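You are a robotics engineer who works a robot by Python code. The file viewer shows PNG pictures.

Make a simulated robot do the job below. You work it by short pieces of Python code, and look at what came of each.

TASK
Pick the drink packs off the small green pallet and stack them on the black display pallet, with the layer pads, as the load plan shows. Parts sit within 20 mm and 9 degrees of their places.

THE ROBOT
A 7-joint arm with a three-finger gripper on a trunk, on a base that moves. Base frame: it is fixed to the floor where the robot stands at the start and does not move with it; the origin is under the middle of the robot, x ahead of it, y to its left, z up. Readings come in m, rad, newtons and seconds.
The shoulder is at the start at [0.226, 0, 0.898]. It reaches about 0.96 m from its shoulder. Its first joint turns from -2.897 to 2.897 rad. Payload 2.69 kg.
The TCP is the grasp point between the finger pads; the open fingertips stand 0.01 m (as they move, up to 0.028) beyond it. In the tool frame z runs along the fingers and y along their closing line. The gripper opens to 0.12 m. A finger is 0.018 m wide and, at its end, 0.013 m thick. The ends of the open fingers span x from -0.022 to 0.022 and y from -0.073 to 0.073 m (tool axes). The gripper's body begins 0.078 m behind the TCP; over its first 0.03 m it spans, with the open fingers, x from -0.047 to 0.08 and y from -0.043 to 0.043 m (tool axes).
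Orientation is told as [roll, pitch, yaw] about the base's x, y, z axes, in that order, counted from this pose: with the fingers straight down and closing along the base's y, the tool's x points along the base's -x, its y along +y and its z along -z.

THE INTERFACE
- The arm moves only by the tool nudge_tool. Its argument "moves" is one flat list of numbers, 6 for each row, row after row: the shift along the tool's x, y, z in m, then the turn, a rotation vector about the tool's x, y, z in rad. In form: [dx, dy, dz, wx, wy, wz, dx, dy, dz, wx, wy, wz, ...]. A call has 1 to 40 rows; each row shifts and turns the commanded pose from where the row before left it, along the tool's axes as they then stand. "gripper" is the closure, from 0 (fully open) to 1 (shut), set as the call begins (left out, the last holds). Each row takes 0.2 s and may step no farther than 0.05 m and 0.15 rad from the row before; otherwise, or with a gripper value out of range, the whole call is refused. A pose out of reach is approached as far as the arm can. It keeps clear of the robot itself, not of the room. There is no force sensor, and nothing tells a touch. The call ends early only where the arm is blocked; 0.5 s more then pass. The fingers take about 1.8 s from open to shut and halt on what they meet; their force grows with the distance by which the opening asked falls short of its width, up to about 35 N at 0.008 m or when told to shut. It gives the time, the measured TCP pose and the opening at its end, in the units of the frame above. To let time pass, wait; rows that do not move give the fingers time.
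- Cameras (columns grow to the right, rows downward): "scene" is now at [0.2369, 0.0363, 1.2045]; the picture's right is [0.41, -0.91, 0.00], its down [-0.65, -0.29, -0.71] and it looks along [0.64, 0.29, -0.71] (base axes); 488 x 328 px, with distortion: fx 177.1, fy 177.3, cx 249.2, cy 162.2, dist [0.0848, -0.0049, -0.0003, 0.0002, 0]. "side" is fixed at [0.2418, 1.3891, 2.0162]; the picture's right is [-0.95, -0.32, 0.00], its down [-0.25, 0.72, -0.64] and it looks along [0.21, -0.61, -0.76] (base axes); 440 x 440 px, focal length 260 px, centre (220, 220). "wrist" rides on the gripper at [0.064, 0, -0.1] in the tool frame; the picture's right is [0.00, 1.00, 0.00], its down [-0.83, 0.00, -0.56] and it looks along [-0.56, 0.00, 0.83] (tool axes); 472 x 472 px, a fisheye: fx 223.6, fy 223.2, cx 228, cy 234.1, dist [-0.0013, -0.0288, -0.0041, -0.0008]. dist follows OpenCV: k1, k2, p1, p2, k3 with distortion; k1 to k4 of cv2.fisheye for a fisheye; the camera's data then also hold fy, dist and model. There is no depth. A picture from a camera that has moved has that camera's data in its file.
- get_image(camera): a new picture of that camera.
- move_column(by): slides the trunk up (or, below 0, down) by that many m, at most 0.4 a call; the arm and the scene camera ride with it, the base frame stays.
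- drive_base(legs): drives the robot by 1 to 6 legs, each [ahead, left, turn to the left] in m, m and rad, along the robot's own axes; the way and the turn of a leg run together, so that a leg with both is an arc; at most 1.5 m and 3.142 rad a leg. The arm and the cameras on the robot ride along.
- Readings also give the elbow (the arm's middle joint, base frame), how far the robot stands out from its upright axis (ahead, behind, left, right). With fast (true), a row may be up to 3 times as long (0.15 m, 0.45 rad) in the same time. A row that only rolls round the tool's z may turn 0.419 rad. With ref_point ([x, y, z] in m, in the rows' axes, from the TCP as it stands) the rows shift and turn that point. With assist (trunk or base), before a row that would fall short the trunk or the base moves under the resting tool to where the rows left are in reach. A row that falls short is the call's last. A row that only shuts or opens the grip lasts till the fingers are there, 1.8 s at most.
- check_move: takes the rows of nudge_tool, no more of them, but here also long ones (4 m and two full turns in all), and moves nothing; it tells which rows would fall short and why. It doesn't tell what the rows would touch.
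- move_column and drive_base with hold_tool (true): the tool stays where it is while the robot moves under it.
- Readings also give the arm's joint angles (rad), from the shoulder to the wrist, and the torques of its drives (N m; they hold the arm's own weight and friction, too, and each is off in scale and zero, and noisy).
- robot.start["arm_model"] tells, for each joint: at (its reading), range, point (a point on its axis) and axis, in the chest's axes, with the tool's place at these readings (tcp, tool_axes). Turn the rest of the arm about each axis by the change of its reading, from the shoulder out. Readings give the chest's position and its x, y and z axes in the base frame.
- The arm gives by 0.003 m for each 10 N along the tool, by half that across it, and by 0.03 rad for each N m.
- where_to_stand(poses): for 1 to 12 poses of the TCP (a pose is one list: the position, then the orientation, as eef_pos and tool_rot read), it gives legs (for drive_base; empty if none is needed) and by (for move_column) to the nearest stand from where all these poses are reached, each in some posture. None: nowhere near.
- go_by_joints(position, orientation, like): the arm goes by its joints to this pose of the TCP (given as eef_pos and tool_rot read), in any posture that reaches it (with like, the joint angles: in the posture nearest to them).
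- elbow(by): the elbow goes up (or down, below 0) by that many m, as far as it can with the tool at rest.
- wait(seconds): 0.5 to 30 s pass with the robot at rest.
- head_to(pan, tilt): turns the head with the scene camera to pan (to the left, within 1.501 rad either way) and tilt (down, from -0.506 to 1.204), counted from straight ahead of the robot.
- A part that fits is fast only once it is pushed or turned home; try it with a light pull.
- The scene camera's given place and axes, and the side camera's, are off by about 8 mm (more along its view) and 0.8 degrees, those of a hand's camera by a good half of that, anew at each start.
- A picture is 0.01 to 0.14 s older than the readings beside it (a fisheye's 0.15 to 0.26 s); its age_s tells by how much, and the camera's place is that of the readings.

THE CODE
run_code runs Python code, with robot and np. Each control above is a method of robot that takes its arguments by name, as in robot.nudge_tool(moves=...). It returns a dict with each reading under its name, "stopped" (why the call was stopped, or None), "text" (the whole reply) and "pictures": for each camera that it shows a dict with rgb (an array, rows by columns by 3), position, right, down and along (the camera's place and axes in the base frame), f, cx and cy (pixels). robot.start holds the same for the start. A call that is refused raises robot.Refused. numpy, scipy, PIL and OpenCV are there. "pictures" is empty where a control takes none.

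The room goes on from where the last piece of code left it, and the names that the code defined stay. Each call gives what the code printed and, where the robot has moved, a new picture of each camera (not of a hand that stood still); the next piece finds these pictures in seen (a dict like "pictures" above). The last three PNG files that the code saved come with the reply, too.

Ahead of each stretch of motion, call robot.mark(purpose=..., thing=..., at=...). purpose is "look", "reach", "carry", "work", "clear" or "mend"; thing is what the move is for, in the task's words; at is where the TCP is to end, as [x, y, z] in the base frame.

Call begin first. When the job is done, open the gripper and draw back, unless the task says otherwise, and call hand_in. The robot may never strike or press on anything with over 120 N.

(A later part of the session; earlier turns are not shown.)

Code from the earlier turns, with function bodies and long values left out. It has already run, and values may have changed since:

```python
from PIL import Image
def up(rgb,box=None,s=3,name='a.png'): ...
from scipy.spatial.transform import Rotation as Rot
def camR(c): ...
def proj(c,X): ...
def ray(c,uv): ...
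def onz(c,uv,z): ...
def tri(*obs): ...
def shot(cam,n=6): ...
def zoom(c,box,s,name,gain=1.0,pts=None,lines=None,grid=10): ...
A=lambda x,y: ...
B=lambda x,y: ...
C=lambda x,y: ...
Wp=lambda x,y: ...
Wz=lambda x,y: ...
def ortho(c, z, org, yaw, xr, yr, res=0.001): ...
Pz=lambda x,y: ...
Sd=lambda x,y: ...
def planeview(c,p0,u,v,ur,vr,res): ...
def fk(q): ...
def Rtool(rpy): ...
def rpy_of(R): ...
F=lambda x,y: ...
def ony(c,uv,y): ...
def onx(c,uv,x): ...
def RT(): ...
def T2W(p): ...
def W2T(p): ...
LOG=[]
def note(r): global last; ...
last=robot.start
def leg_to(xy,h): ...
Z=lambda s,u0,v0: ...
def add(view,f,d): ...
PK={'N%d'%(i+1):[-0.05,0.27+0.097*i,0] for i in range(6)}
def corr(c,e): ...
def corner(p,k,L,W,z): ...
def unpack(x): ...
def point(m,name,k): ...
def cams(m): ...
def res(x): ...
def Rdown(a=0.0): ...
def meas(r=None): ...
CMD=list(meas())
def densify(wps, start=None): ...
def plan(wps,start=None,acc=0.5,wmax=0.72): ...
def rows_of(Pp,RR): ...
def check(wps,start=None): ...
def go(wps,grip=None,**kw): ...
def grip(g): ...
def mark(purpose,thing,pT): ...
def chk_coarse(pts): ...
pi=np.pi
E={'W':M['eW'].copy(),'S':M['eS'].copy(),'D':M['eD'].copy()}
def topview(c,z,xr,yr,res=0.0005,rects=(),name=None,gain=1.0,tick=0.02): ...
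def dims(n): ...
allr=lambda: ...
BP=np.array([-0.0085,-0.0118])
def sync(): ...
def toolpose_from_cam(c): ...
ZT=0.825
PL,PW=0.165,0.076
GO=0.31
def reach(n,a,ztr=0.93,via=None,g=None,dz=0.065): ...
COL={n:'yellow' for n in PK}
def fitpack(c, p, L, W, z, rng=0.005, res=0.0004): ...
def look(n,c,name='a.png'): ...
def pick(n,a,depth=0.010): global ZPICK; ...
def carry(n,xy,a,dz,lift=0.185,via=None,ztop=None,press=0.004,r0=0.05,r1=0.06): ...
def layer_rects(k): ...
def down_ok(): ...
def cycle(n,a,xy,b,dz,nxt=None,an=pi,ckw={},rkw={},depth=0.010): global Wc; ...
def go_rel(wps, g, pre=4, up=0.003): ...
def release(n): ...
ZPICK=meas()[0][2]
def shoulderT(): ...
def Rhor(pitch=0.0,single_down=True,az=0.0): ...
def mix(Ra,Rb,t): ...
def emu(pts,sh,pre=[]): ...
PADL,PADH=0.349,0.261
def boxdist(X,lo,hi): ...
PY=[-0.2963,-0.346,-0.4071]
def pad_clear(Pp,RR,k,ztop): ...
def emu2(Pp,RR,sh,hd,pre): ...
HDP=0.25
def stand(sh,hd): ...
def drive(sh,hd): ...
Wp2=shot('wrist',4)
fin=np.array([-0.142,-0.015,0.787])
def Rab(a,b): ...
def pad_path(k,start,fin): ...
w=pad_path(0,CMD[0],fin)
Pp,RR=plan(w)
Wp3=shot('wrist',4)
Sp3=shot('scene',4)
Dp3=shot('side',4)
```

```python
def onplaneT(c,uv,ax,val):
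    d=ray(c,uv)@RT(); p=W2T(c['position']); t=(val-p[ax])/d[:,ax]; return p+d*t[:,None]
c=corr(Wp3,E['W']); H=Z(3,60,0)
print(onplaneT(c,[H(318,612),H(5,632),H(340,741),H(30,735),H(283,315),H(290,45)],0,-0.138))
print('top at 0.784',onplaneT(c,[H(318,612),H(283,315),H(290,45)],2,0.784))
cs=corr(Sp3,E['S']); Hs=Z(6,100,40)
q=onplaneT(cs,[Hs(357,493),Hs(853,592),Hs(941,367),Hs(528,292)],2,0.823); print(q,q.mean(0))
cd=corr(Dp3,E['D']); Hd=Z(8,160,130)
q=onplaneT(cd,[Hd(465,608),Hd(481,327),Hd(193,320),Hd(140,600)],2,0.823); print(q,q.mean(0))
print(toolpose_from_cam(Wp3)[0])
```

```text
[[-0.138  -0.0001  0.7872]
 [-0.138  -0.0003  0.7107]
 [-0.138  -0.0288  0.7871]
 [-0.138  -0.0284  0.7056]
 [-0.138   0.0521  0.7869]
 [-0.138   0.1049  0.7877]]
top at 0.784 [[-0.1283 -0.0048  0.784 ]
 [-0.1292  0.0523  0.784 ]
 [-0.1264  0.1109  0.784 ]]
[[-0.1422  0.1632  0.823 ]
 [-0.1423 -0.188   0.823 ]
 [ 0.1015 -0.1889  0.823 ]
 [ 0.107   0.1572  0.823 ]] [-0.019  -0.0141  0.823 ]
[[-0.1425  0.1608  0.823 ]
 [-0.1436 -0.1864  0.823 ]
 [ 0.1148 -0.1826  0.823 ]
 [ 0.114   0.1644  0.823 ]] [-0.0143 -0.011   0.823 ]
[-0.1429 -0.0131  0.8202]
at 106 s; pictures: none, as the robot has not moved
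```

```python
CMD[1]=Rot.from_rotvec([0.002,0,-0.002]).as_matrix()@CMD[1]
go([dict(p=[fin[0]+0.001,fin[1]-0.0013,0.788],R=Rab(90,90),v=0.06)])
print(last['joint torques'],LOG[-2]['joint torques'])
Wp4=shot('wrist',4); zoom(Wp4,(60,0,400,360),3,'a.png',1.3,grid=20)
```

```text
t 107.0 T [-0.1402 -0.015   0.7908] rpy [ 1.58   0.002 -1.571] gap 0.0038 stopped None
   q [-1.81, 1.129, 1.934, 1.958, 1.972, -0.148, -1.422] elbowT [-0.7271 -0.0356  0.8564] chest z 1.0215 base [0.1179, -0.4159, 0.548]
   rows 4 err mm [0.7939 1.2621 2.8   ] rot [ 0.002  -0.0092 -0.0002]
[0.43, 12.09, -6.58, 2.98, 0.04, -0.01, -0.01] [0.0, 10.96, -11.4, 6.17, -0.06, -1.76, 0.01]
at 107 s; pictures: scene, wrist, side, a.png
```

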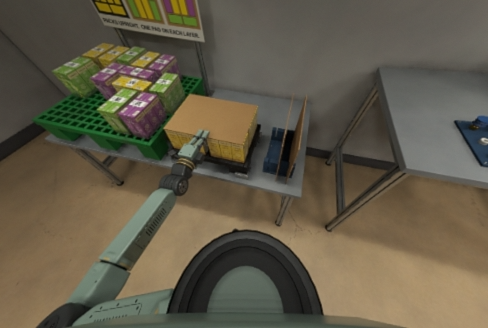

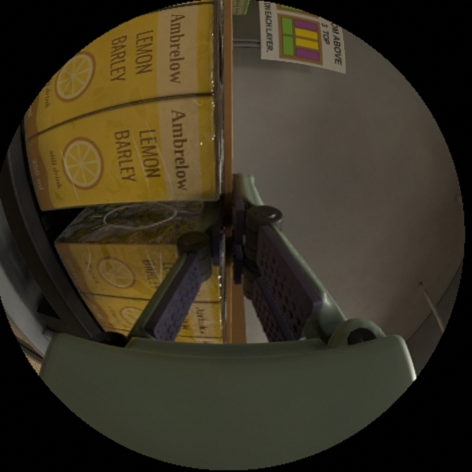

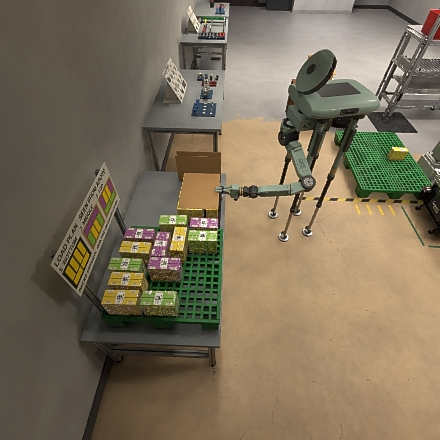

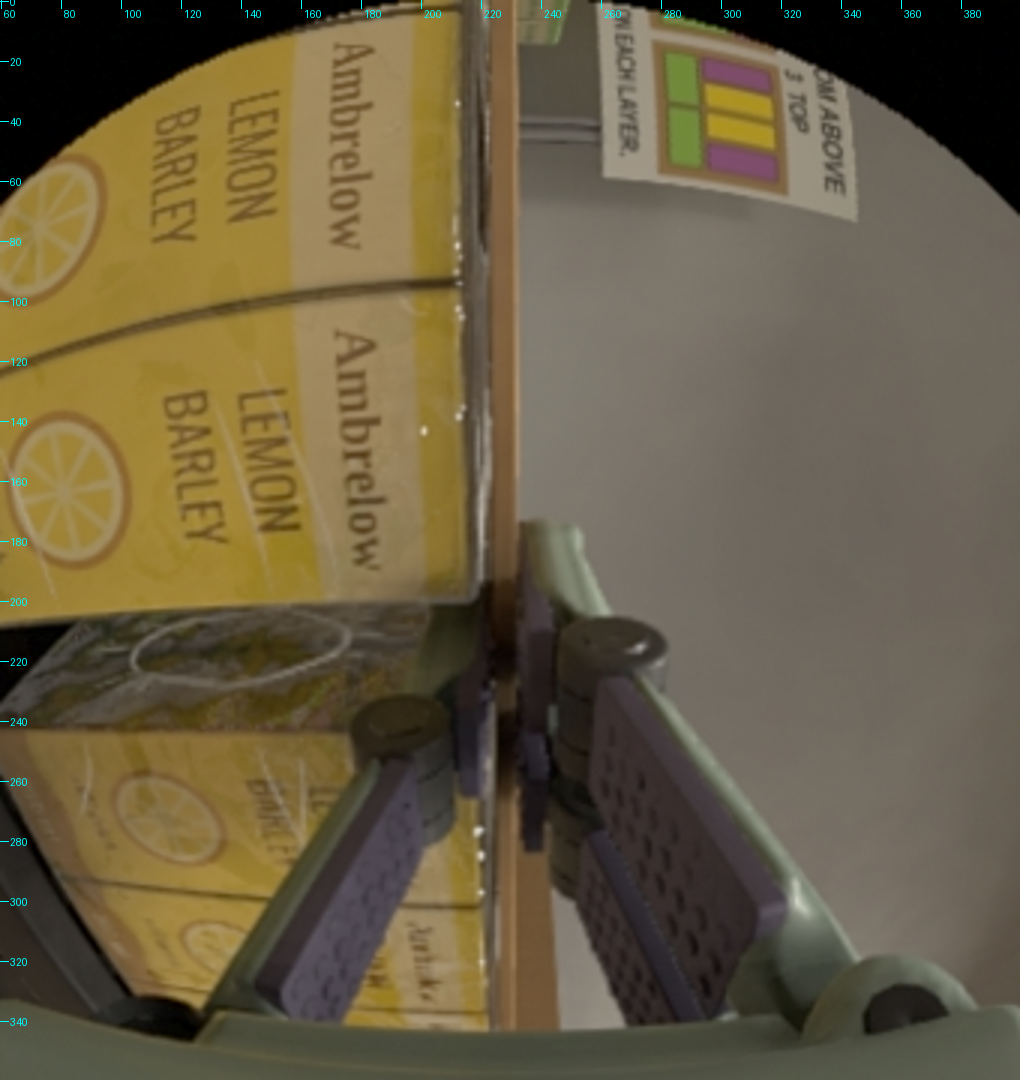

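```python
SH2=np.array([-0.355,0.36])
def ret_path(end,zmid):
    p0=CMD[0].copy()
    return [dict(p=p0+[-0.055,0,0],R=Rab(90,90),r=0.02,v=0.15),dict(p=[-0.215,-0.10,zmid],R=Rab(65,58),r=0.1),dict(p=[-0.26,-0.22,(zmid+2*end[2])/3],R=Rab(38,24),r=0.1),dict(p=end,R=Rab(np.degrees(HDP),0))]
w=ret_path([-0.305,-0.315,0.945],0.85); c=check(w); print(c)
if 'every' in c[1]:
    mark('clear','layer pad',w[-1]['p']); grip(0.75); go(w)
    Sx=shot('scene',4); Dx=shot('side',4)
    ims=[topview(corr(c,E[k]),0.79,(-0.2,0.2),(-0.26,0.24),0.0008,[([BP[0],BP[1],0],PADH,PADL)],tick=0.05) for c,k in((Sx,'S'),(Dx,'D'))]
    Image.fromarray(np.hstack([np.array(i) for i in ims])).save('a.png')
```

```text
(18, "would fall short: row 7, 9, 10, 11, 12, 13, 14, 15, 16, 17, 18 (row 7: the arm would meet the robot's body; short by 0.023 m and 0.14 rad; another posture of the arm reaches the last pose; with assist the robot looks for a place from which the rows are in reach)")
at 107 s; pictures: scene, wrist, side
```

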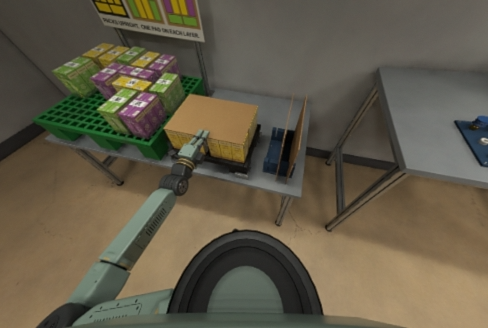

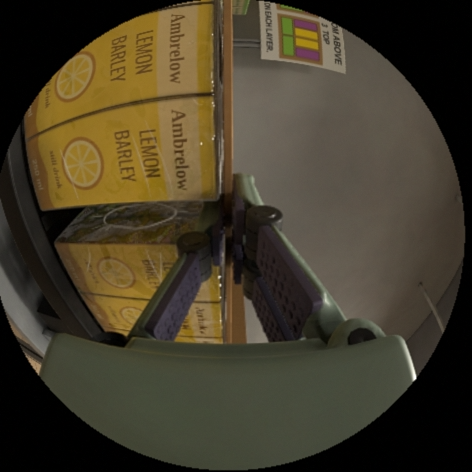

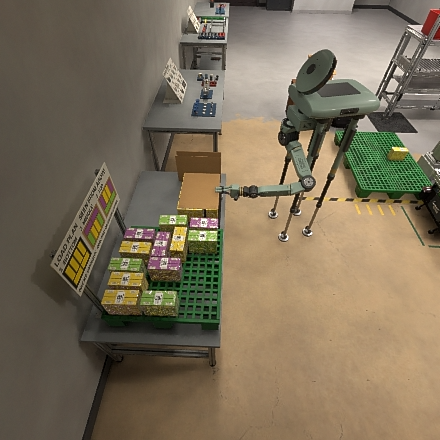

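```python
def ret_path(end,zm):
    p0=CMD[0].copy()
    return [dict(p=p0+[-0.05,0,0],R=Rab(90,90),r=0.015,v=0.15),dict(p=[-0.185,-0.025,zm],R=Rab(75,58),r=0.1),dict(p=[-0.20,-0.11,(zm+2*end[2])/3],R=Rab(45,22),r=0.1),dict(p=end,R=Rab(np.degrees(HDP),0))]
w=ret_path([-0.28,-0.27,0.945],0.85); c=check(w); print(c)
if 'every' in c[1]:
    mark('clear','layer pad',w[-1]['p']); grip(0.75); go(w)
    Sx=shot('scene',4); Dx=shot('side',4)
    ims=[topview(corr(c,E[k]),0.79,(-0.2,0.2),(-0.26,0.24),0.0008,[([BP[0],BP[1],0],PADH,PADL)],tick=0.05) for c,k in((Sx,'S'),(Dx,'D'))]
    Image.fromarray(np.hstack([np.array(i) for i in ims])).save('a.png')
```

```text
(18, "would fall short: row 6, 7, 8, 9, 10, 11, 12, 13, 14, 15, 16, 17, 18 (row 6: the arm would meet the robot's body; short by 0.004 m and 0.035 rad; another posture of the arm reaches the last pose; with assist the robot looks for a place from which the rows are in reach)")
at 107 s; pictures: scene, wrist, side
```

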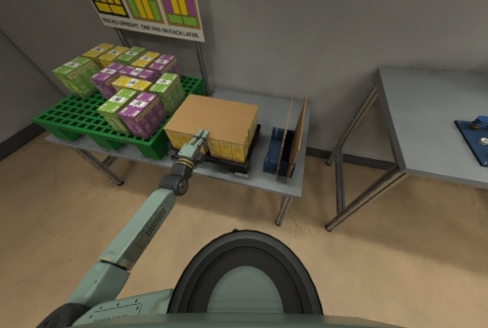

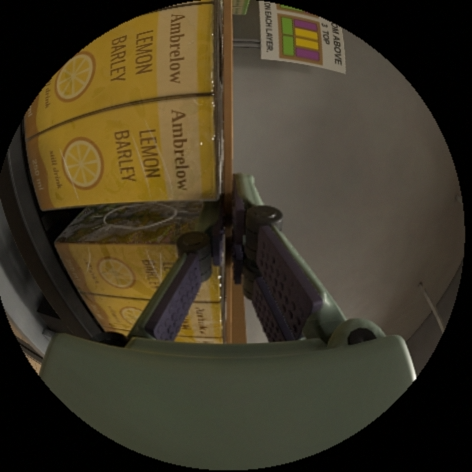

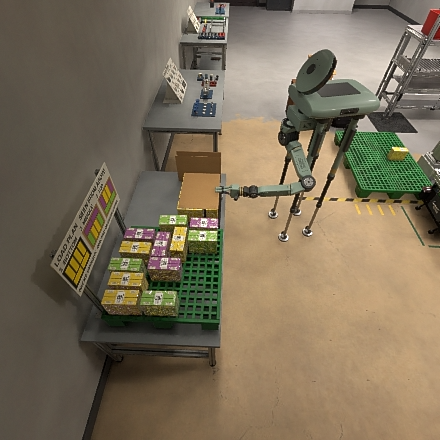

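```python
p0=CMD[0].copy()
def mk(L,back=0.042): return [dict(p=p0+[-back,0,0],R=Rab(90,90),r=0.008,v=0.15)]+[dict(p=p,R=Rab(a,b),r=0.08) for p,a,b in L]
V={'a':[([-0.18,-0.014,0.86],90,90),([-0.12,-0.06,0.97],80,58),([-0.1,-0.14,1.0],50,25),([-0.22,-0.27,0.95],14,0)],
'b':[([-0.18,-0.014,0.85],90,65),([-0.15,-0.05,0.90],70,30),([-0.22,-0.25,0.94],14,0)],
'c':[([-0.18,-0.014,0.84],70,70),([-0.14,-0.05,0.90],45,35),([-0.22,-0.25,0.94],14,0)],
'd':[([-0.18,-0.014,0.84],90,75),([-0.11,-0.03,0.89],70,40),([-0.12,-0.10,0.93],40,10),([-0.22,-0.25,0.94],14,0)],
'e':[([-0.18,-0.014,0.84],90,90),([-0.10,-0.03,0.88],90,60),([-0.10,-0.10,0.93],60,20),([-0.22,-0.25,0.94],14,0)],
'f':[([-0.185,-0.014,0.79],90,60),([-0.17,-0.03,0.84],70,25),([-0.22,-0.25,0.94],14,0)]}
print(check(mk([])))
for k,L in V.items(): print(k,check(mk(L)))
```

```text
(3, 'every row is in reach')
a (20, 'every row is in reach')
b (19, 'every row is in reach')
c (18, "would fall short: row 6, 8, 9, 10, 11, 12, 13, 14, 15, 16, 17, 18 (row 6: the arm would meet the robot's body; short by 0.007 m and 0.052 rad; another posture of the arm reaches the last pose; with assist the robot looks for a place from which the rows are in reach)")
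d (19, 'every row is in reach')
e (20, 'every row is in reach')
f (20, 'every row is in reach')
at 107 s; pictures: scene, wrist, side
```

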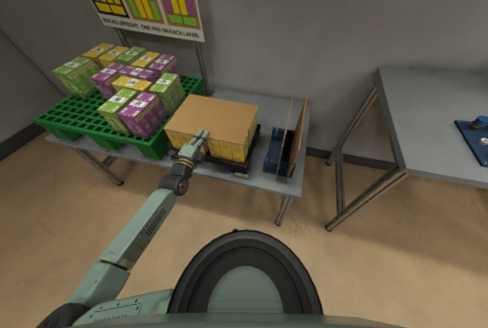

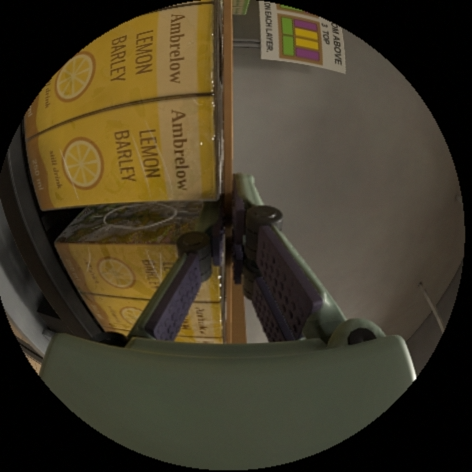

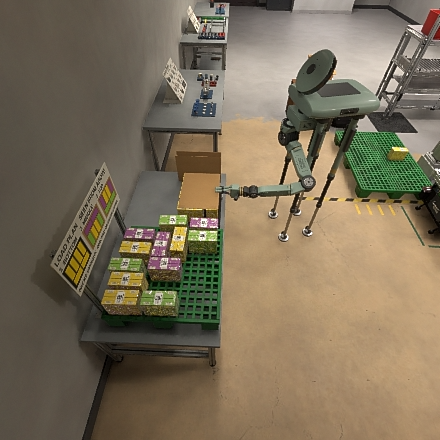

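```python
w=mk([([-0.185,-0.014,0.85],90,62),([-0.15,-0.05,0.90],70,30),([-0.22,-0.25,0.94],14,0)],0.046); c=check(w); print(c)
def padview(z,name='a.png'):
    global Sx,Dx
    Sx=shot('scene',4); Dx=shot('side',4)
    ims=[topview(corr(c,E[k]),z,(-0.2,0.2),(-0.26,0.24),0.0008,[([BP[0],BP[1],0],PADH,PADL)],tick=0.05) for c,k in((Sx,'S'),(Dx,'D'))]
    Image.fromarray(np.hstack([np.array(i) for i in ims])).save(name)
if 'every' in c[1]:
    mark('clear','layer pad',w[-1]['p']); grip(0.75); go(w); padview(0.79)
```

```text
(19, 'every row is in reach')
t 107.8 T [-0.1399 -0.0165  0.7877] rpy [ 1.573  0.001 -1.571] gap 0.0298 stopped None
   q [-1.81, 1.127, 1.937, 1.957, 1.972, -0.143, -1.422] elbowT [-0.7299 -0.0399  0.8571] chest z 1.0212 base [0.1179, -0.416, 0.548]
t 112.1 T [-0.2199 -0.2504  0.9412] rpy [-0.003  0.007 -2.895] gap 0.0298 stopped None
   q [-1.079, 1.901, 1.332, 2.073, 1.175, 1.611, -1.044] elbowT [-0.4939 -0.016   1.1503] chest z 1.0236 base [0.1179, -0.4159, 0.548]
   rows 19 err mm [ 0.0815 -0.3931  1.2   ] rot [ 0.0046 -0.0061  0.0023]
at 112 s; pictures: scene, wrist, side, a.png
```

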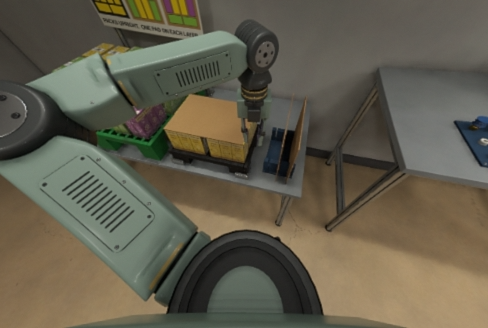

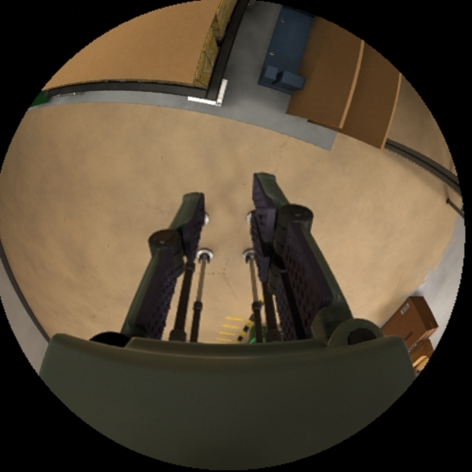

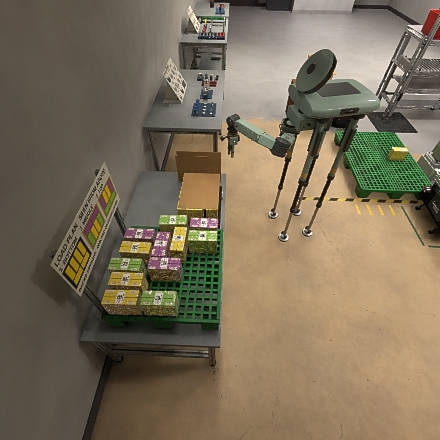

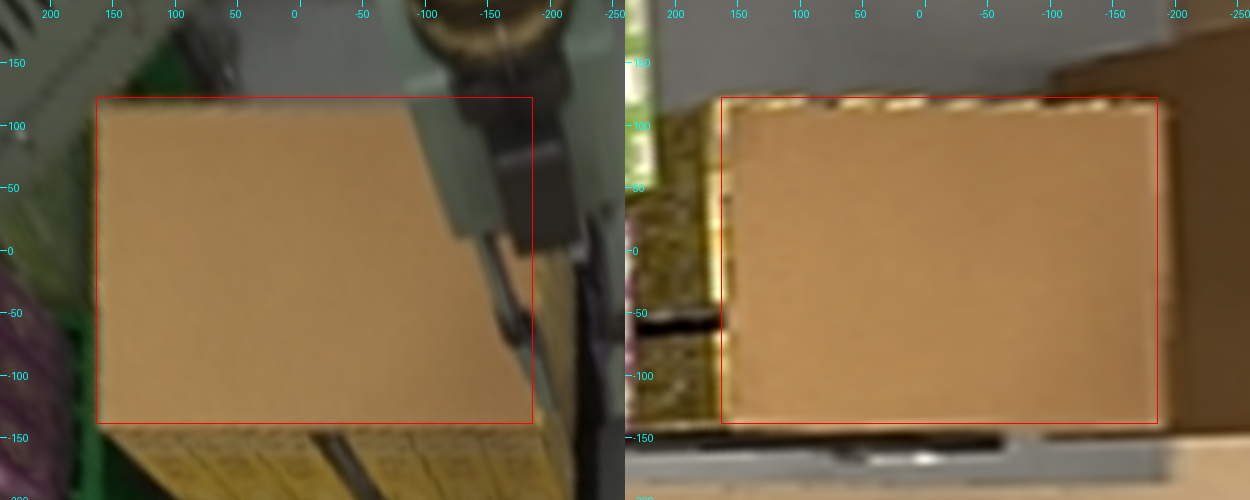

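```python
def resync(k=1.0):
    p,R=meas(); CMD[0]=CMD[0]+k*(p-CMD[0]); CMD[1]=Rot.from_rotvec(k*Rot.from_matrix(R@CMD[1].T).as_rotvec()).as_matrix()@CMD[1]
def reach_air(n,a,g=None,dz=0.065):
    p=PK[n]; w=[dict(p=[p[0],p[1],ZT+dz+0.035],R=Rdown(a+p[2]),r=0.04),dict(p=[p[0],p[1],ZT+dz])]
    c=check(w)
    if 'every row' not in c[1]: print(c); return
    return go(w,grip=g)
mark('reach','purple drink pack',[PK['N1'][0],PK['N1'][1],ZT-0.01])
drive(SH2,0.0); resync(0.7)
reach_air('N1',pi,g=GO)
Wc=shot('wrist',4); look('N1',Wc); padview(0.79,'b.png')
```

```text
t 118.2 T [0.0445 0.3525 0.9407] rpy [ 0.     0.005 -3.134] gap 0.0298 stopped None
   q [-1.079, 1.899, 1.332, 2.073, 1.175, 1.609, -1.044] elbowT [-0.1659  0.6474  1.1472] chest z 1.0235 base [0.1295, 0.3835, 0.305]
   after drive err mm [-0.5384 -6.9667  0.7   ] rot [ 0.     -0.005   0.0062] shoulder [-0.3563  0.3638  1.0235]
t 119.7 T [-0.0653  0.3039  0.8892] rpy [-0.004  0.003 -3.151] gap 0.0826 stopped None
   q [-1.079, 1.848, 1.309, 2.438, 1.197, 1.525, -1.375] elbowT [-0.1632  0.6512  1.1285] chest z 1.0225 base [0.1296, 0.3837, 0.307]
   rows 6 err mm [-1.0129 -1.4373 -0.8   ] rot [ 0.004  -0.003   0.0018]
N1 old [-0.0643  0.3053 -0.0112] new [-0.0652  0.3057 -0.0184] size 0.1635 0.0735 inliers 0.76
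at 120 s; pictures: scene, wrist, side, a.png, b.png
```

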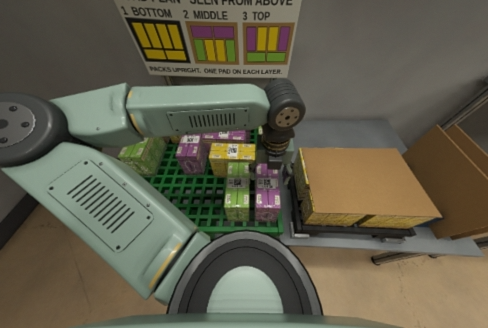

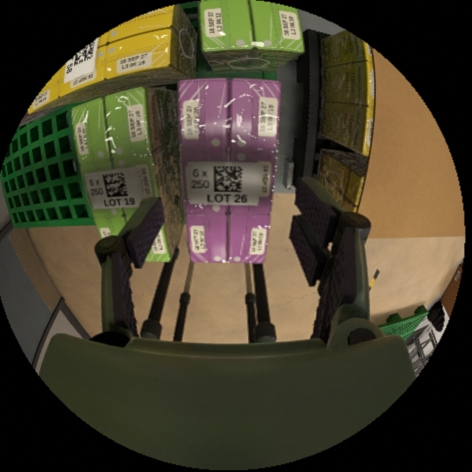

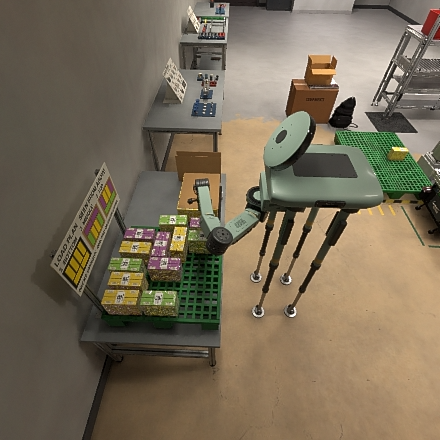

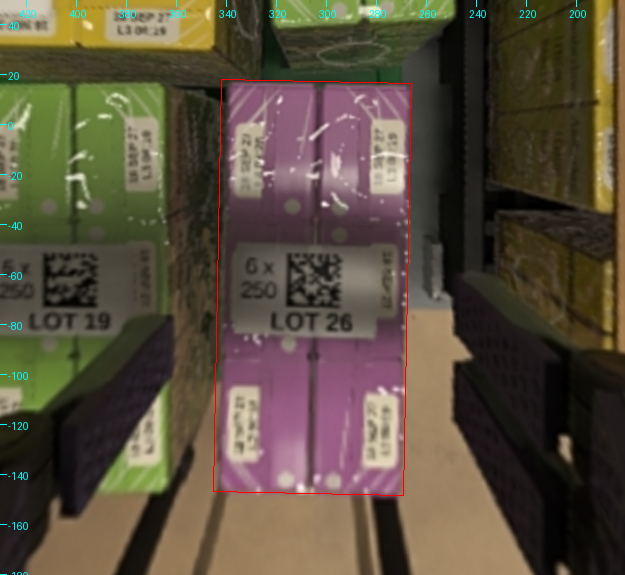

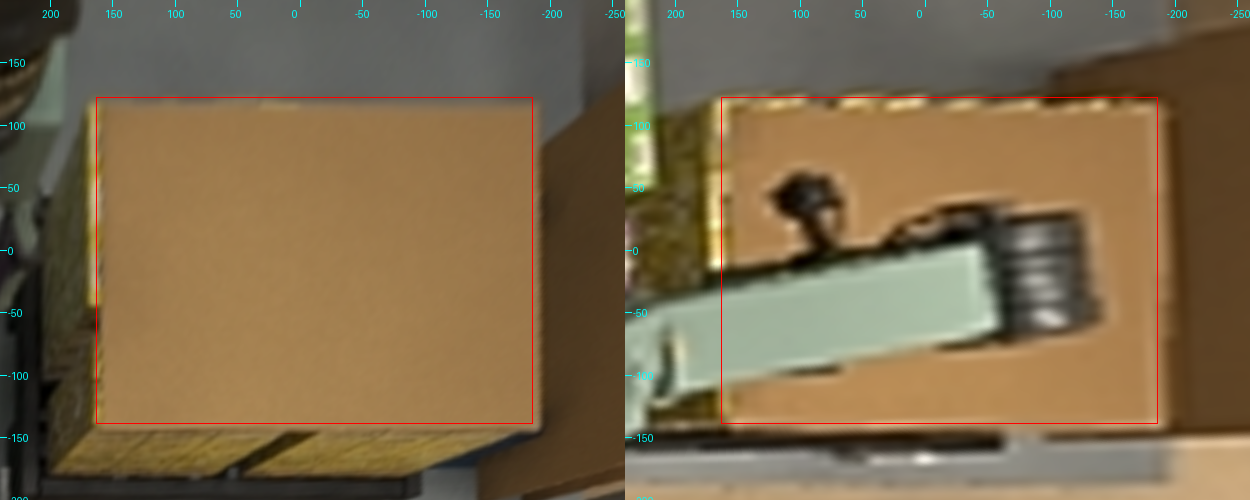

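```python
CMD[0]=CMD[0]+[-0.0006,-0.0011,-0.0003]
DZ2=0.095
cycle('N1',pi,[0.090,-0.090],pi/2,DZ2,'F2',ckw=dict(press=0.005,lift=0.18,r0=0.045,ztop=0.985,r1=0.045),rkw=dict(ztr=0.99))
```

```text
t 121.1 T [-0.0644  0.3052  0.8154] rpy [-0.007 -0.001 -3.16 ] gap 0.0826 stopped None
   q [-1.049, 1.78, 1.532, 2.482, 1.412, 1.436, -1.405] elbowT [-0.1493  0.6485  1.0945] chest z 1.0196 base [0.1296, 0.3836, 0.305]
   rows 5 err mm [ 0.7755 -0.5554  0.4   ] rot [0.007  0.0009 0.    ]
t 122.1 T [-0.0636  0.3044  0.8143] rpy [ 0.     0.    -3.162] gap 0.0746 stopped None
   q [-1.054, 1.777, 1.534, 2.484, 1.415, 1.431, -1.4] elbowT [-0.1512  0.6534  1.0964] chest z 1.0195 base [0.1296, 0.3836, 0.305]
   tq [-0.62, 11.95, -6.63, -2.16, -0.05, 0.99, 0.02]
t 126.6 T [ 0.0817 -0.1019  0.9085] rpy [-0.002  0.001  1.569] gap 0.0746 stopped None
   q [0.262, 1.777, 1.546, 1.098, 1.398, 1.684, 0.204] elbowT [-0.0244  0.2399  1.0966] chest z 1.0225 base [0.1295, 0.3836, 0.305]
   rows 21 err mm [ 0.2353 -0.1059  4.2   ] rot [-0.001  -0.002  -0.0018]
   tq [-0.1, 23.33, -9.94, -1.57, -0.03, 0.33, -0.06] z over expected -0.0008000000000000229
t 127.7 T [ 0.0809 -0.1009  0.907 ] rpy [-0.002  0.001  1.569] gap 0.0822 stopped None
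   q [0.257, 1.775, 1.548, 1.105, 1.398, 1.682, 0.204] elbowT [-0.0229  0.2392  1.0953] chest z 1.0222 base [0.1296, 0.3837, 0.307]
t 131.6 T [0.2995 0.3996 0.8906] rpy [-0.001  0.001 -3.138] gap 0.0822 stopped None
   q [-0.56, 1.772, 1.611, 1.007, 1.381, 1.644, -0.45] elbowT [-0.0409  0.5248  1.0925] chest z 1.0222 base [0.1295, 0.3836, 0.305]
   rows 17 err mm [ 1.3538 -0.8414  0.6   ] rot [ 0.001  -0.001  -0.0028]
F2 old [0.2981 0.4004 0.0064] new [ 0.2989  0.3992 -0.0013] size 0.1669 0.0738 inliers 0.75
at 132 s; pictures: scene, wrist, side, a.png
```

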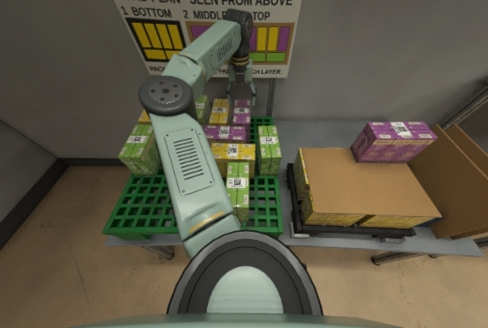

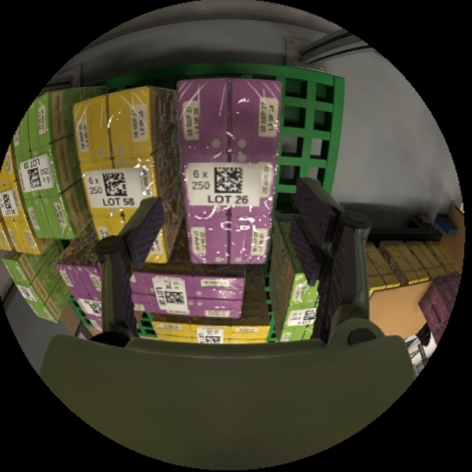

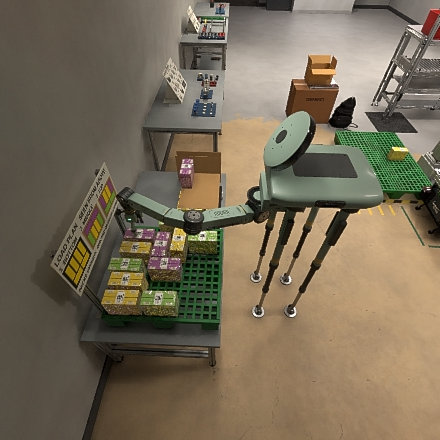

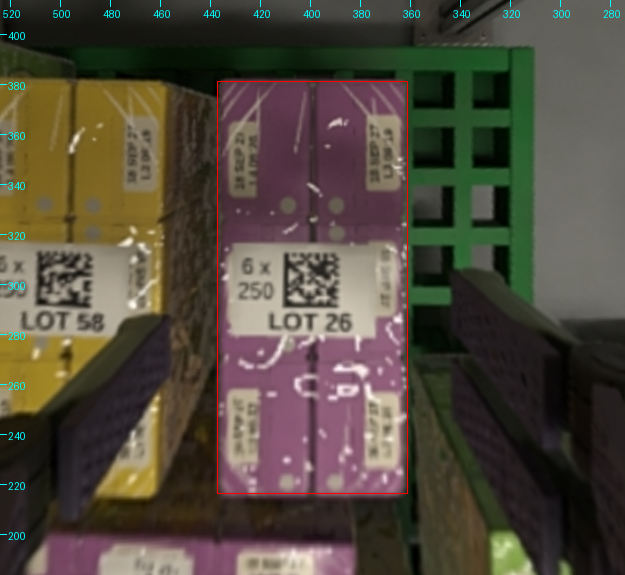

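```python
cycle('F2',pi,[0.090,0.091],pi/2,DZ2,'N2',ckw=dict(press=0.005,lift=0.175,r0=0.04,ztop=0.985,r1=0.045),rkw=dict(ztr=1.0))
Sc=shot('scene',4); topview(corr(Sc,E['S']),0.919,(-0.2,0.2),(-0.26,0.24),0.0008,layer_rects(2),'b.png',tick=0.05)
```

```text
t 133.1 T [0.3007 0.3989 0.8142] rpy [ 0.001 -0.001 -3.146] gap 0.0822 stopped None
   q [-0.572, 1.676, 1.665, 1.051, 1.435, 1.539, -0.464] elbowT [-0.0328  0.5279  1.0582] chest z 1.0222 base [0.1295, 0.3837, 0.307]
   rows 5 err mm [ 1.8454 -0.3834 -0.8   ] rot [-0.001   0.001  -0.0031]
t 134.1 T [0.2999 0.3991 0.8151] rpy [-0.001 -0.001 -3.145] gap 0.0748 stopped None
   q [-0.574, 1.676, 1.667, 1.052, 1.435, 1.541, -0.464] elbowT [-0.0362  0.5297  1.0563] chest z 1.0222 base [0.1295, 0.3837, 0.307]
   tq [2.78, 22.99, -9.83, -0.64, -0.47, -0.17, -0.15]
t 138.6 T [0.0827 0.0777 0.9085] rpy [-0.004  0.002  1.577] gap 0.0748 stopped None
   q [-0.274, 1.768, 1.447, 1.67, 1.365, 1.669, 0.15] elbowT [-0.0075  0.4239  1.1   ] chest z 1.0266 base [0.1296, 0.3836, 0.307]
   rows 21 err mm [ 1.1667 -1.4574  3.4   ] rot [-0.002  -0.004   0.0062]
   tq [0.06, 18.72, -13.39, -2.0, -0.32, 0.09, 0.03] z over expected -0.0016000000000000458
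t 139.7 T [0.0816 0.0778 0.907 ] rpy [-0.001  0.003  1.567] gap 0.0822 stopped None
   q [-0.276, 1.766, 1.449, 1.674, 1.365, 1.665, 0.157] elbowT [-0.0082  0.4287  1.0996] chest z 1.0264 base [0.1296, 0.3837, 0.305]
t 143.4 T [-0.0633  0.3999  0.8899] rpy [-0.001  0.002 -3.13 ] gap 0.0822 stopped None
   q [-1.403, 1.813, 1.306, 2.447, 1.215, 1.548, -1.082] elbowT [-0.2646  0.6985  1.1205] chest z 1.0245 base [0.1296, 0.3836, 0.305]
   rows 17 err mm [ 0.4768 -1.2442 -0.1   ] rot [ 0.001  -0.002  -0.0006]
N2 old [-0.0637  0.4011  0.0122] new [-0.0652  0.4017  0.0072] size 0.164 0.0739 inliers 0.56
at 143 s; pictures: scene, wrist, side, a.png, b.png
```

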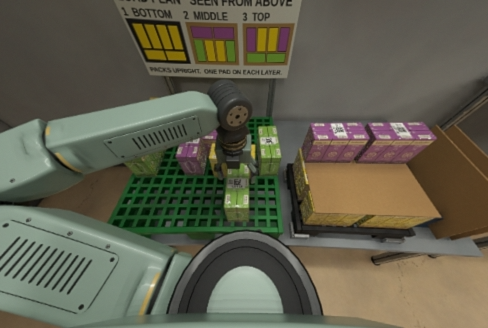

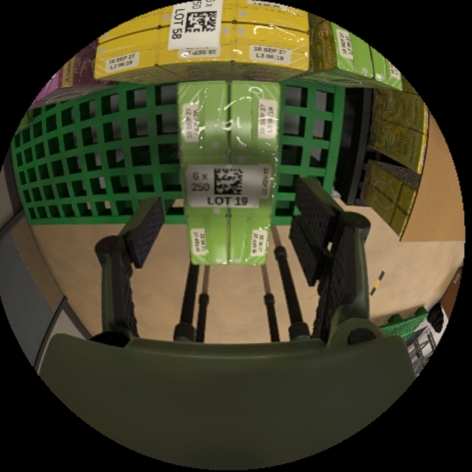

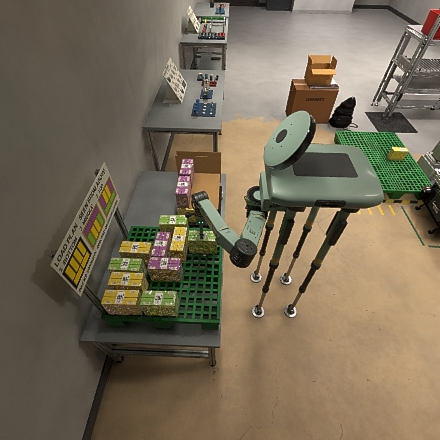

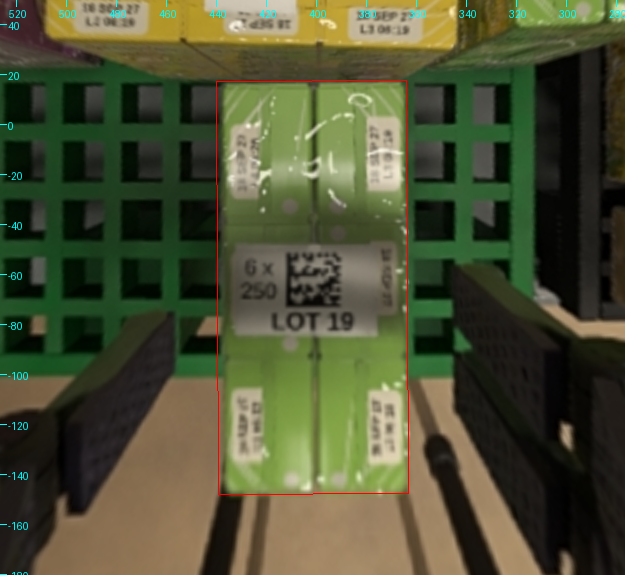

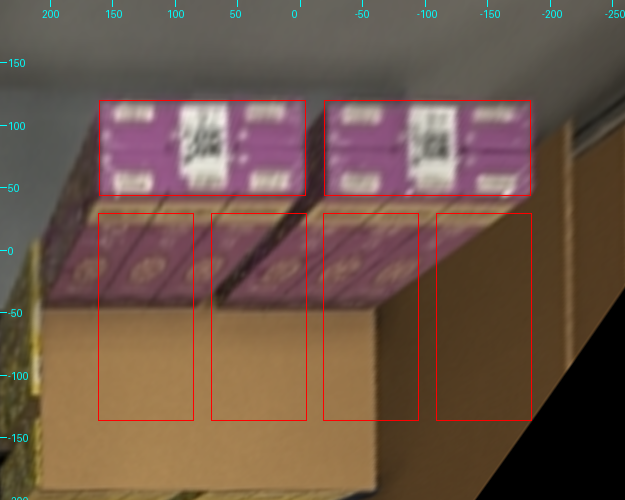

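```python
DZ2=0.094
def outvia(y=0.25,z=1.005,a=None,x=0.0): return [dict(p=[x,y,z],r=0.1,**({} if a is None else dict(R=Rdown(a))))]
cycle('N2',pi,[-0.045,-0.144],pi,DZ2,'Ma',an=pi/2,ckw=dict(press=0.0045,lift=0.175,r0=0.06,via=[dict(p=[-0.068,0.0,0.985],R=Rdown(pi),r=0.1)],ztop=0.975,r1=0.045),rkw=dict(ztr=1.0,via=outvia(0.2,0.995,0.72*pi,0.015)))
```

```text
t 144.9 T [-0.0631  0.403   0.8152] rpy [-0.001  0.002 -3.13 ] gap 0.0822 stopped None
   q [-1.386, 1.742, 1.527, 2.496, 1.435, 1.461, -1.114] elbowT [-0.2553  0.7049  1.0842] chest z 1.0213 base [0.1295, 0.3837, 0.307]
   rows 5 err mm [2.0143 1.253  0.2   ] rot [ 0.001  -0.002   0.0044]
t 145.9 T [-0.0641  0.4008  0.815 ] rpy [ 0.003  0.001 -3.139] gap 0.0749 stopped None
   q [-1.384, 1.74, 1.525, 2.496, 1.433, 1.459, -1.108] elbowT [-0.2539  0.7077  1.0838] chest z 1.0213 base [0.1296, 0.3836, 0.305]
   tq [-2.11, 10.74, -8.27, -1.54, 0.44, 0.5, 0.04]
t 150.3 T [-0.0532 -0.1556  0.9098] rpy [ 0.003  0.001 -3.137] gap 0.0749 stopped None
   q [0.374, 1.84, 1.595, 1.316, 1.306, 1.614, -1.693] elbowT [-0.0435  0.2052  1.1187] chest z 1.0238 base [0.1295, 0.3837, 0.307]
   rows 20 err mm [0.3309 0.1612 5.3   ] rot [-0.003  -0.001   0.0046]
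   tq [1.14, 19.95, -10.01, -2.66, 0.05, -0.28, -0.07] z over expected 0.0008000000000001339
t 151.4 T [-0.0549 -0.1549  0.9067] rpy [ 0.002  0.002 -3.149] gap 0.0826 stopped None
   q [0.37, 1.836, 1.597, 1.323, 1.307, 1.609, -1.686] elbowT [-0.0433  0.2076  1.1163] chest z 1.0235 base [0.1295, 0.3837, 0.305]
t 155.4 T [0.0713 0.4261 0.8878] rpy [-0.005  0.     1.556] gap 0.0826 stopped None
   q [-1.171, 1.709, 1.388, 2.028, 1.37, 1.669, 0.709] elbowT [-0.1846  0.6788  1.0798] chest z 1.024 base [0.1295, 0.3836, 0.307]
   rows 18 err mm [ 2.5275 -0.0747 -2.2   ] rot [-0.0001 -0.005  -0.0051]
Ma old [ 0.0688  0.4261 -0.0097] new [ 0.0714  0.4274 -0.0243] size 0.0737 0.1653 inliers 0.97
at 155 s; pictures: scene, wrist, side, a.png
```

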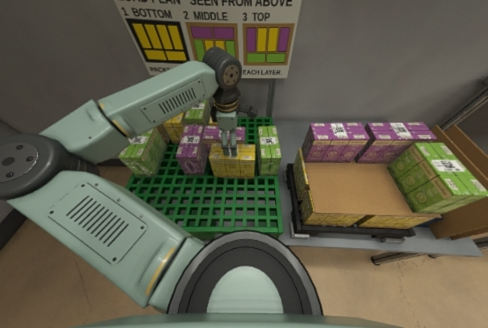

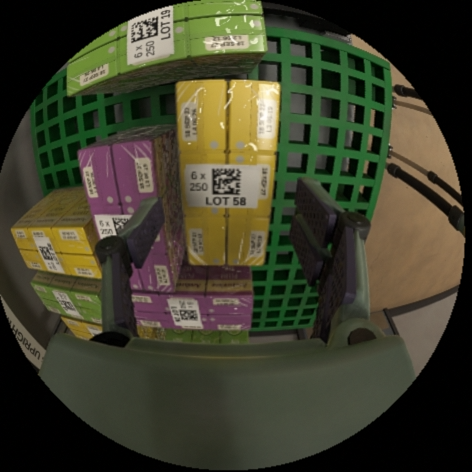

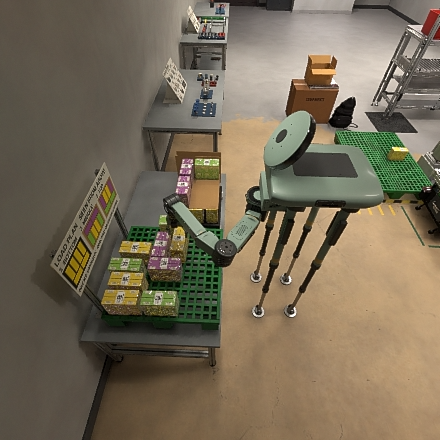

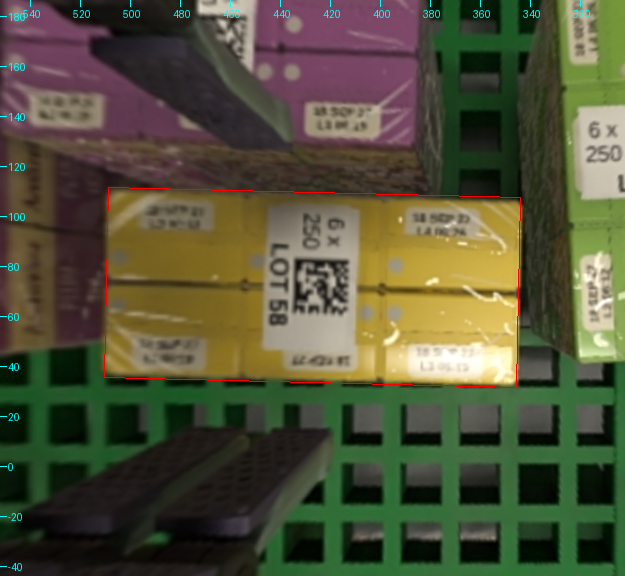

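```python
SRC={'M1','M4','M6','Mb','F3','F4','F5','F6','Ma'}
PLACED=[([BP[0]+0.09,BP[1]-0.09,pi/2],0.919),([BP[0]+0.09,BP[1]+0.09,pi/2],0.919),([BP[0]-0.045,BP[1]-0.144,0],0.919)]
g=np.array([[x,y,z] for x in np.linspace(-PL/2,PL/2,12) for y in np.linspace(-PW/2,PW/2,6) for z in (0.121,0.09,0.06,0.03,-0.01)])
PACKPTS=g
FINGPTS=np.array([[x,y,z] for x in(-0.022,0,0.022) for y in(-0.058,-0.04,0.04,0.058) for z in(0.024,0.0)]+[[x,y,-0.078] for x in(-0.047,0,0.08) for y in(-0.043,0,0.043)])
ZSTACK=0.789
def obstacles(skip=None):
    L=[([PK[n][0],PK[n][1],PK[n][2]],dims(n),0.825,n) for n in SRC if n!=skip]+[(p,(PL,PW),z,'placed%d'%i) for i,(p,z) in enumerate(PLACED)]
    return L+[([BP[0],BP[1],0],(0.27,0.365),ZSTACK,'stack'),([0.49,0.52,0],(0.04,0.70),1.2,'board')]
def clearance(wps,pts,skip=None,start=None):
    P,us,vs,sl=densify(wps,start); P=P[::3]; RR=sl(us[::3]).as_matrix(); X=P[:,None,:]+np.einsum('nij,kj->nki',RR,pts); out={}
    for p,(L,W),z,n in obstacles(skip):
        c,s=np.cos(p[2]),np.sin(p[2]); dx=X[...,0]-p[0]; dy=X[...,1]-p[1]
        d=np.sqrt(np.maximum(abs(c*dx+s*dy)-L/2,0)**2+np.maximum(abs(-s*dx+c*dy)-W/2,0)**2+np.maximum(X[...,2]-z,0)**2).min(1)
        # leave out the straight first and last stretch
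        mv=(np.linalg.norm(P[:,:2]-P[0,:2],axis=1)>0.002)&(np.linalg.norm(P[:,:2]-P[-1,:2],axis=1)>0.002)
        if mv.any() and d[mv].min()<0.04: out[n]=round(float(d[mv].min()),3)
    return out
def cpath(xy,a,dz,lift=0.185,via=None,ztop=None,press=0.0045,r0=0.05,r1=0.06,p0=None,zp=None):
    p0=CMD[0].copy() if p0 is None else np.array(p0); dst=np.r_[xy,(zp or p0[2])+dz]
    return [dict(p=p0+[0,0,lift],r=r0,v=0.2)]+(via or [])+[dict(p=[xy[0],xy[1],ztop or p0[2]+lift-0.02],R=Rdown(a),r=r1),dict(p=dst+[0,0,0.025],v=0.2,r=0.01),dict(p=dst-[0,0,press],v=0.06)],dst
def cycle2(n,a,xy,b,dz,ckw,nxt=None,an=pi,rkw={},depth=0.010,minc=0.007):
    p=PK[n]; s=(np.array([p[0],p[1],ZT-depth]),Rdown(a+p[2])); w,dst=cpath(BP+xy,b,dz,p0=s[0],**ckw)
    cl=clearance(w,PACKPTS,n,s); ck=check(w,start=s); print('clear',cl,ck)
    if (cl and min(cl.values())<minc) or 'every' not in ck[1]: return False
    if not pick(n,a,depth): return False
    w,dst=cpath(BP+xy,b,dz,zp=ZPICK,**ckw)
    mark('carry',COL[n]+' drink pack',dst); go(w); print('   tq',last['joint torques'],'z over expected',meas()[0][2]-dst[2])
    SRC.discard(n); PLACED.append((list(BP+xy)+[b],dst[2]+depth))
    if not down_ok(): print('CHECK TOUCHDOWN'); return False
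    release(n)
    if nxt: return reach2(nxt,an,**rkw)
    return True
def reach2(n,a,ztr=0.93,via=None,g=None,dz=0.065):
    p=PK[n]; p0=CMD[0].copy(); R=Rdown(a+p[2]); z1=max(p0[2]+0.10,ztr)
    w=[dict(p=[p0[0],p0[1],z1],r=min(0.09,z1-p0[2]-0.045),v=0.24)]+(via or [])+[dict(p=[p[0],p[1],ZT+dz+0.045],R=R,r=0.04),dict(p=[p[0],p[1],ZT+dz])]
    c=check(w); cl=clearance(w,FINGPTS); print('clear',cl,c)
    if 'every row' not in c[1] or (cl and min(cl.values())<0.01): return False
    mark('reach',COL[n]+' drink pack',[p[0],p[1],ZT-0.010]); go(w,grip=g)
    global Wc; Wc=shot('wrist',4); look(n,Wc); e=meas()[0]-CMD[0]; PK[n][0]-=0.5*e[0]; PK[n][1]-=0.5*e[1]; return True
PK['Ma'][0]=0.070; PK['Ma'][2]=-0.02
cycle2('Ma',pi/2,[-0.045,-0.0495],pi,DZ2,dict(lift=0.18,r0=0.04,via=[dict(p=[-0.07,0.27,0.995],R=Rdown(pi),r=0.08),dict(p=[-0.068,0.04,0.985],r=0.05)],ztop=0.975,r1=0.04),'F3',rkw=dict(ztr=1.0,via=outvia(0.2,1.0,None,0.12)))
```

```text
clear {'Mb': 0.034, 'M1': 0.032, 'placed0': 0.015, 'placed1': 0.017, 'placed2': 0.022} (28, 'every row is in reach')
t 156.7 T [0.0711 0.4268 0.8149] rpy [-0.01   0.     1.548] gap 0.0826 stopped None
   q [-1.18, 1.623, 1.532, 2.065, 1.513, 1.573, 0.709] elbowT [-0.1896  0.6826  1.0436] chest z 1.024 base [0.1295, 0.3837, 0.307]
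   rows 5 err mm [ 1.0889 -0.6467 -0.1   ] rot [-0.0002 -0.01   -0.0028]
t 157.7 T [0.0709 0.4271 0.8141] rpy [-0.002  0.003  1.548] gap 0.0745 stopped None
   q [-1.176, 1.623, 1.532, 2.058, 1.506, 1.576, 0.714] elbowT [-0.1829  0.68    1.0436] chest z 1.0239 base [0.1296, 0.3837, 0.305]
   tq [-0.55, 14.3, -10.69, -0.78, -0.06, -0.04, -0.08]
t 163.4 T [-0.054  -0.0612  0.909 ] rpy [ 0.001  0.001 -3.144] gap 0.0745 stopped None
   q [0.093, 1.88, 1.539, 1.669, 1.26, 1.573, -1.761] elbowT [-0.0172  0.301   1.1328] chest z 1.0214 base [0.1295, 0.3837, 0.307]
   rows 27 err mm [-0.4905  0.1229  5.4   ] rot [-0.001  -0.001  -0.0024]
   tq [0.13, 16.61, -9.38, -2.05, -0.18, 0.12, -0.04] z over expected 0.0009000000000000119
t 164.5 T [-0.0538 -0.0604  0.9047] rpy [ 0.001  0.001 -3.142] gap 0.0823 stopped None
   q [0.089, 1.876, 1.543, 1.677, 1.264, 1.566, -1.766] elbowT [-0.0177  0.2983  1.1297] chest z 1.0209 base [0.1296, 0.3837, 0.307]
clear {'placed2': 0.028, 'placed3': 0.029} (19, 'every row is in reach')
t 168.8 T [0.2979 0.4942 0.8889] rpy [ 0.001  0.    -3.146] gap 0.0827 stopped None
   q [-0.661, 1.721, 1.536, 0.927, 1.471, 1.689, -0.269] elbowT [-0.0524  0.5542  1.0788] chest z 1.0236 base [0.1295, 0.3836, 0.307]
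   rows 19 err mm [-0.2021  0.0486 -1.1   ] rot [-0.001   0.     -0.0054]
F3 old [0.2981 0.4942 0.001 ] new [ 0.2986  0.496  -0.0202] size 0.1657 0.074 inliers 0.98
at 169 s; pictures: scene, wrist, side, a.png
```

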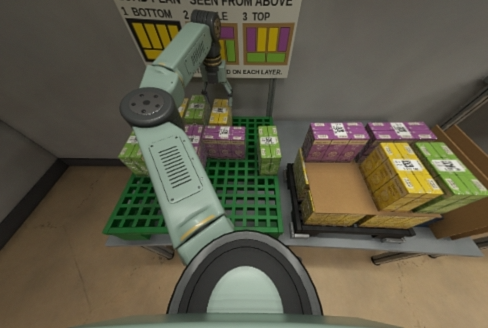

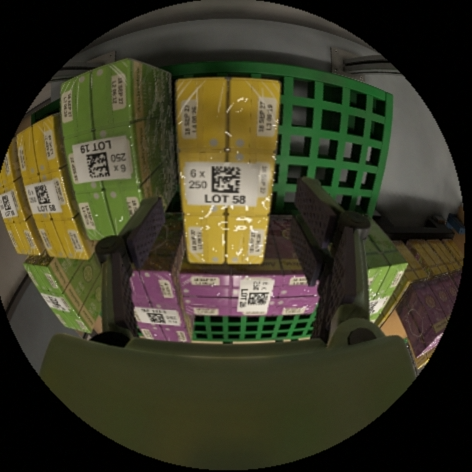

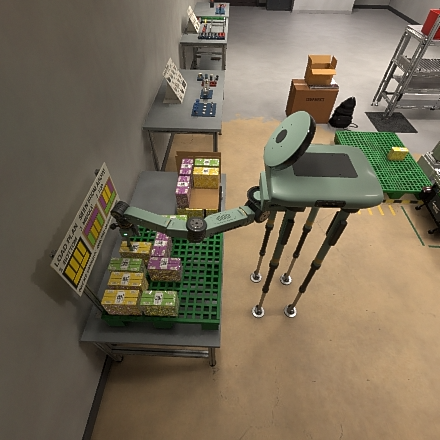

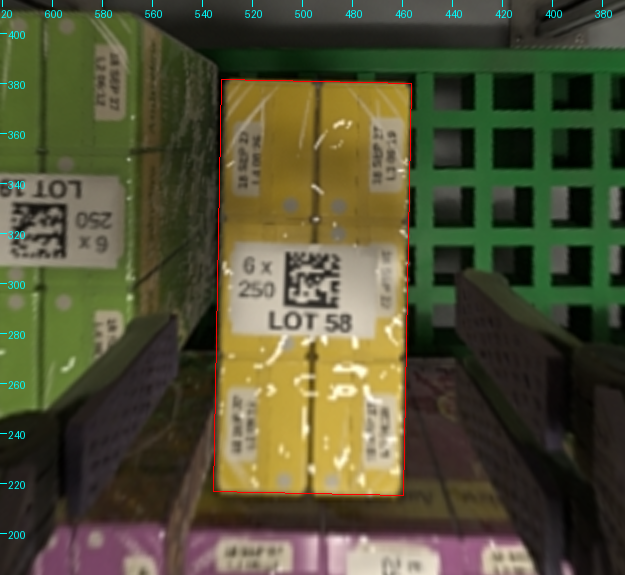

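```python
cycle2('F3',pi,[-0.045,0.0518],pi,DZ2,dict(lift=0.18,r0=0.04,via=[dict(p=[-0.075,0.25,0.995],R=Rdown(pi),r=0.08)],ztop=0.98,r1=0.045),'M1',rkw=dict(ztr=1.0,via=outvia(0.21,1.0,None,0.07)))
Sc=shot('scene',4); topview(corr(Sc,E['S']),0.919,(-0.2,0.2),(-0.26,0.24),0.0008,layer_rects(2),'b.png',tick=0.05)
```

```text
clear {'M4': 0.039, 'Mb': 0.032, 'placed0': 0.028, 'placed1': 0.015, 'placed3': 0.027} (24, 'every row is in reach')
t 170.2 T [0.2996 0.495  0.8145] rpy [-0.001  0.004 -3.16 ] gap 0.0827 stopped None
   q [-0.686, 1.625, 1.587, 0.981, 1.52, 1.583, -0.272] elbowT [-0.0567  0.5637  1.0411] chest z 1.0236 base [0.1296, 0.3837, 0.305]
   rows 5 err mm [ 0.8994 -1.0377 -0.5   ] rot [ 0.0009 -0.004   0.0018]
t 171.2 T [0.3007 0.4956 0.8157] rpy [ 0.     0.004 -3.162] gap 0.0748 stopped None
   q [-0.686, 1.625, 1.587, 0.981, 1.52, 1.583, -0.272] elbowT [-0.0567  0.5637  1.0411] chest z 1.0236 base [0.1296, 0.3837, 0.307]
   tq [-0.79, 21.85, -7.99, -0.34, 0.02, 0.04, -0.12]
t 175.9 T [-0.0517  0.04    0.9096] rpy [ 0.     0.003 -3.148] gap 0.0748 stopped None
   q [-0.204, 1.885, 1.457, 1.963, 1.241, 1.552, -1.765] elbowT [-0.0162  0.4022  1.1423] chest z 1.0246 base [0.1296, 0.3837, 0.307]
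   rows 22 err mm [ 1.8008 -0.037   4.4   ] rot [-0.     -0.003  -0.0064]
   tq [1.7, 13.99, -10.06, -2.83, -0.31, -0.32, -0.11] z over expected -9.999999999998899e-05
t 177.0 T [-0.0534  0.042   0.9054] rpy [ 0.     0.003 -3.148] gap 0.0826 stopped None
   q [-0.206, 1.885, 1.461, 1.967, 1.243, 1.548, -1.765] elbowT [-0.0179  0.4018  1.14  ] chest z 1.0242 base [0.1296, 0.3836, 0.305]
clear {'placed1': 0.038, 'placed3': 0.032, 'placed4': 0.029} (12, 'every row is in reach')
t 179.9 T [0.1233 0.2914 0.8892] rpy [-0.002  0.004 -3.093] gap 0.0826 stopped None
   q [-0.773, 1.714, 1.419, 1.831, 1.395, 1.679, -1.121] elbowT [-0.0764  0.5865  1.0793] chest z 1.0218 base [0.1295, 0.3837, 0.307]
   rows 12 err mm [ 0.7337  0.8534 -0.8   ] rot [ 0.0022 -0.0039 -0.0006]
M1 old [0.1226 0.2905 0.0492] new [0.1227 0.2885 0.0559] size 0.1655 0.0737 inliers 0.87
at 180 s; pictures: scene, wrist, side, a.png, b.png
```

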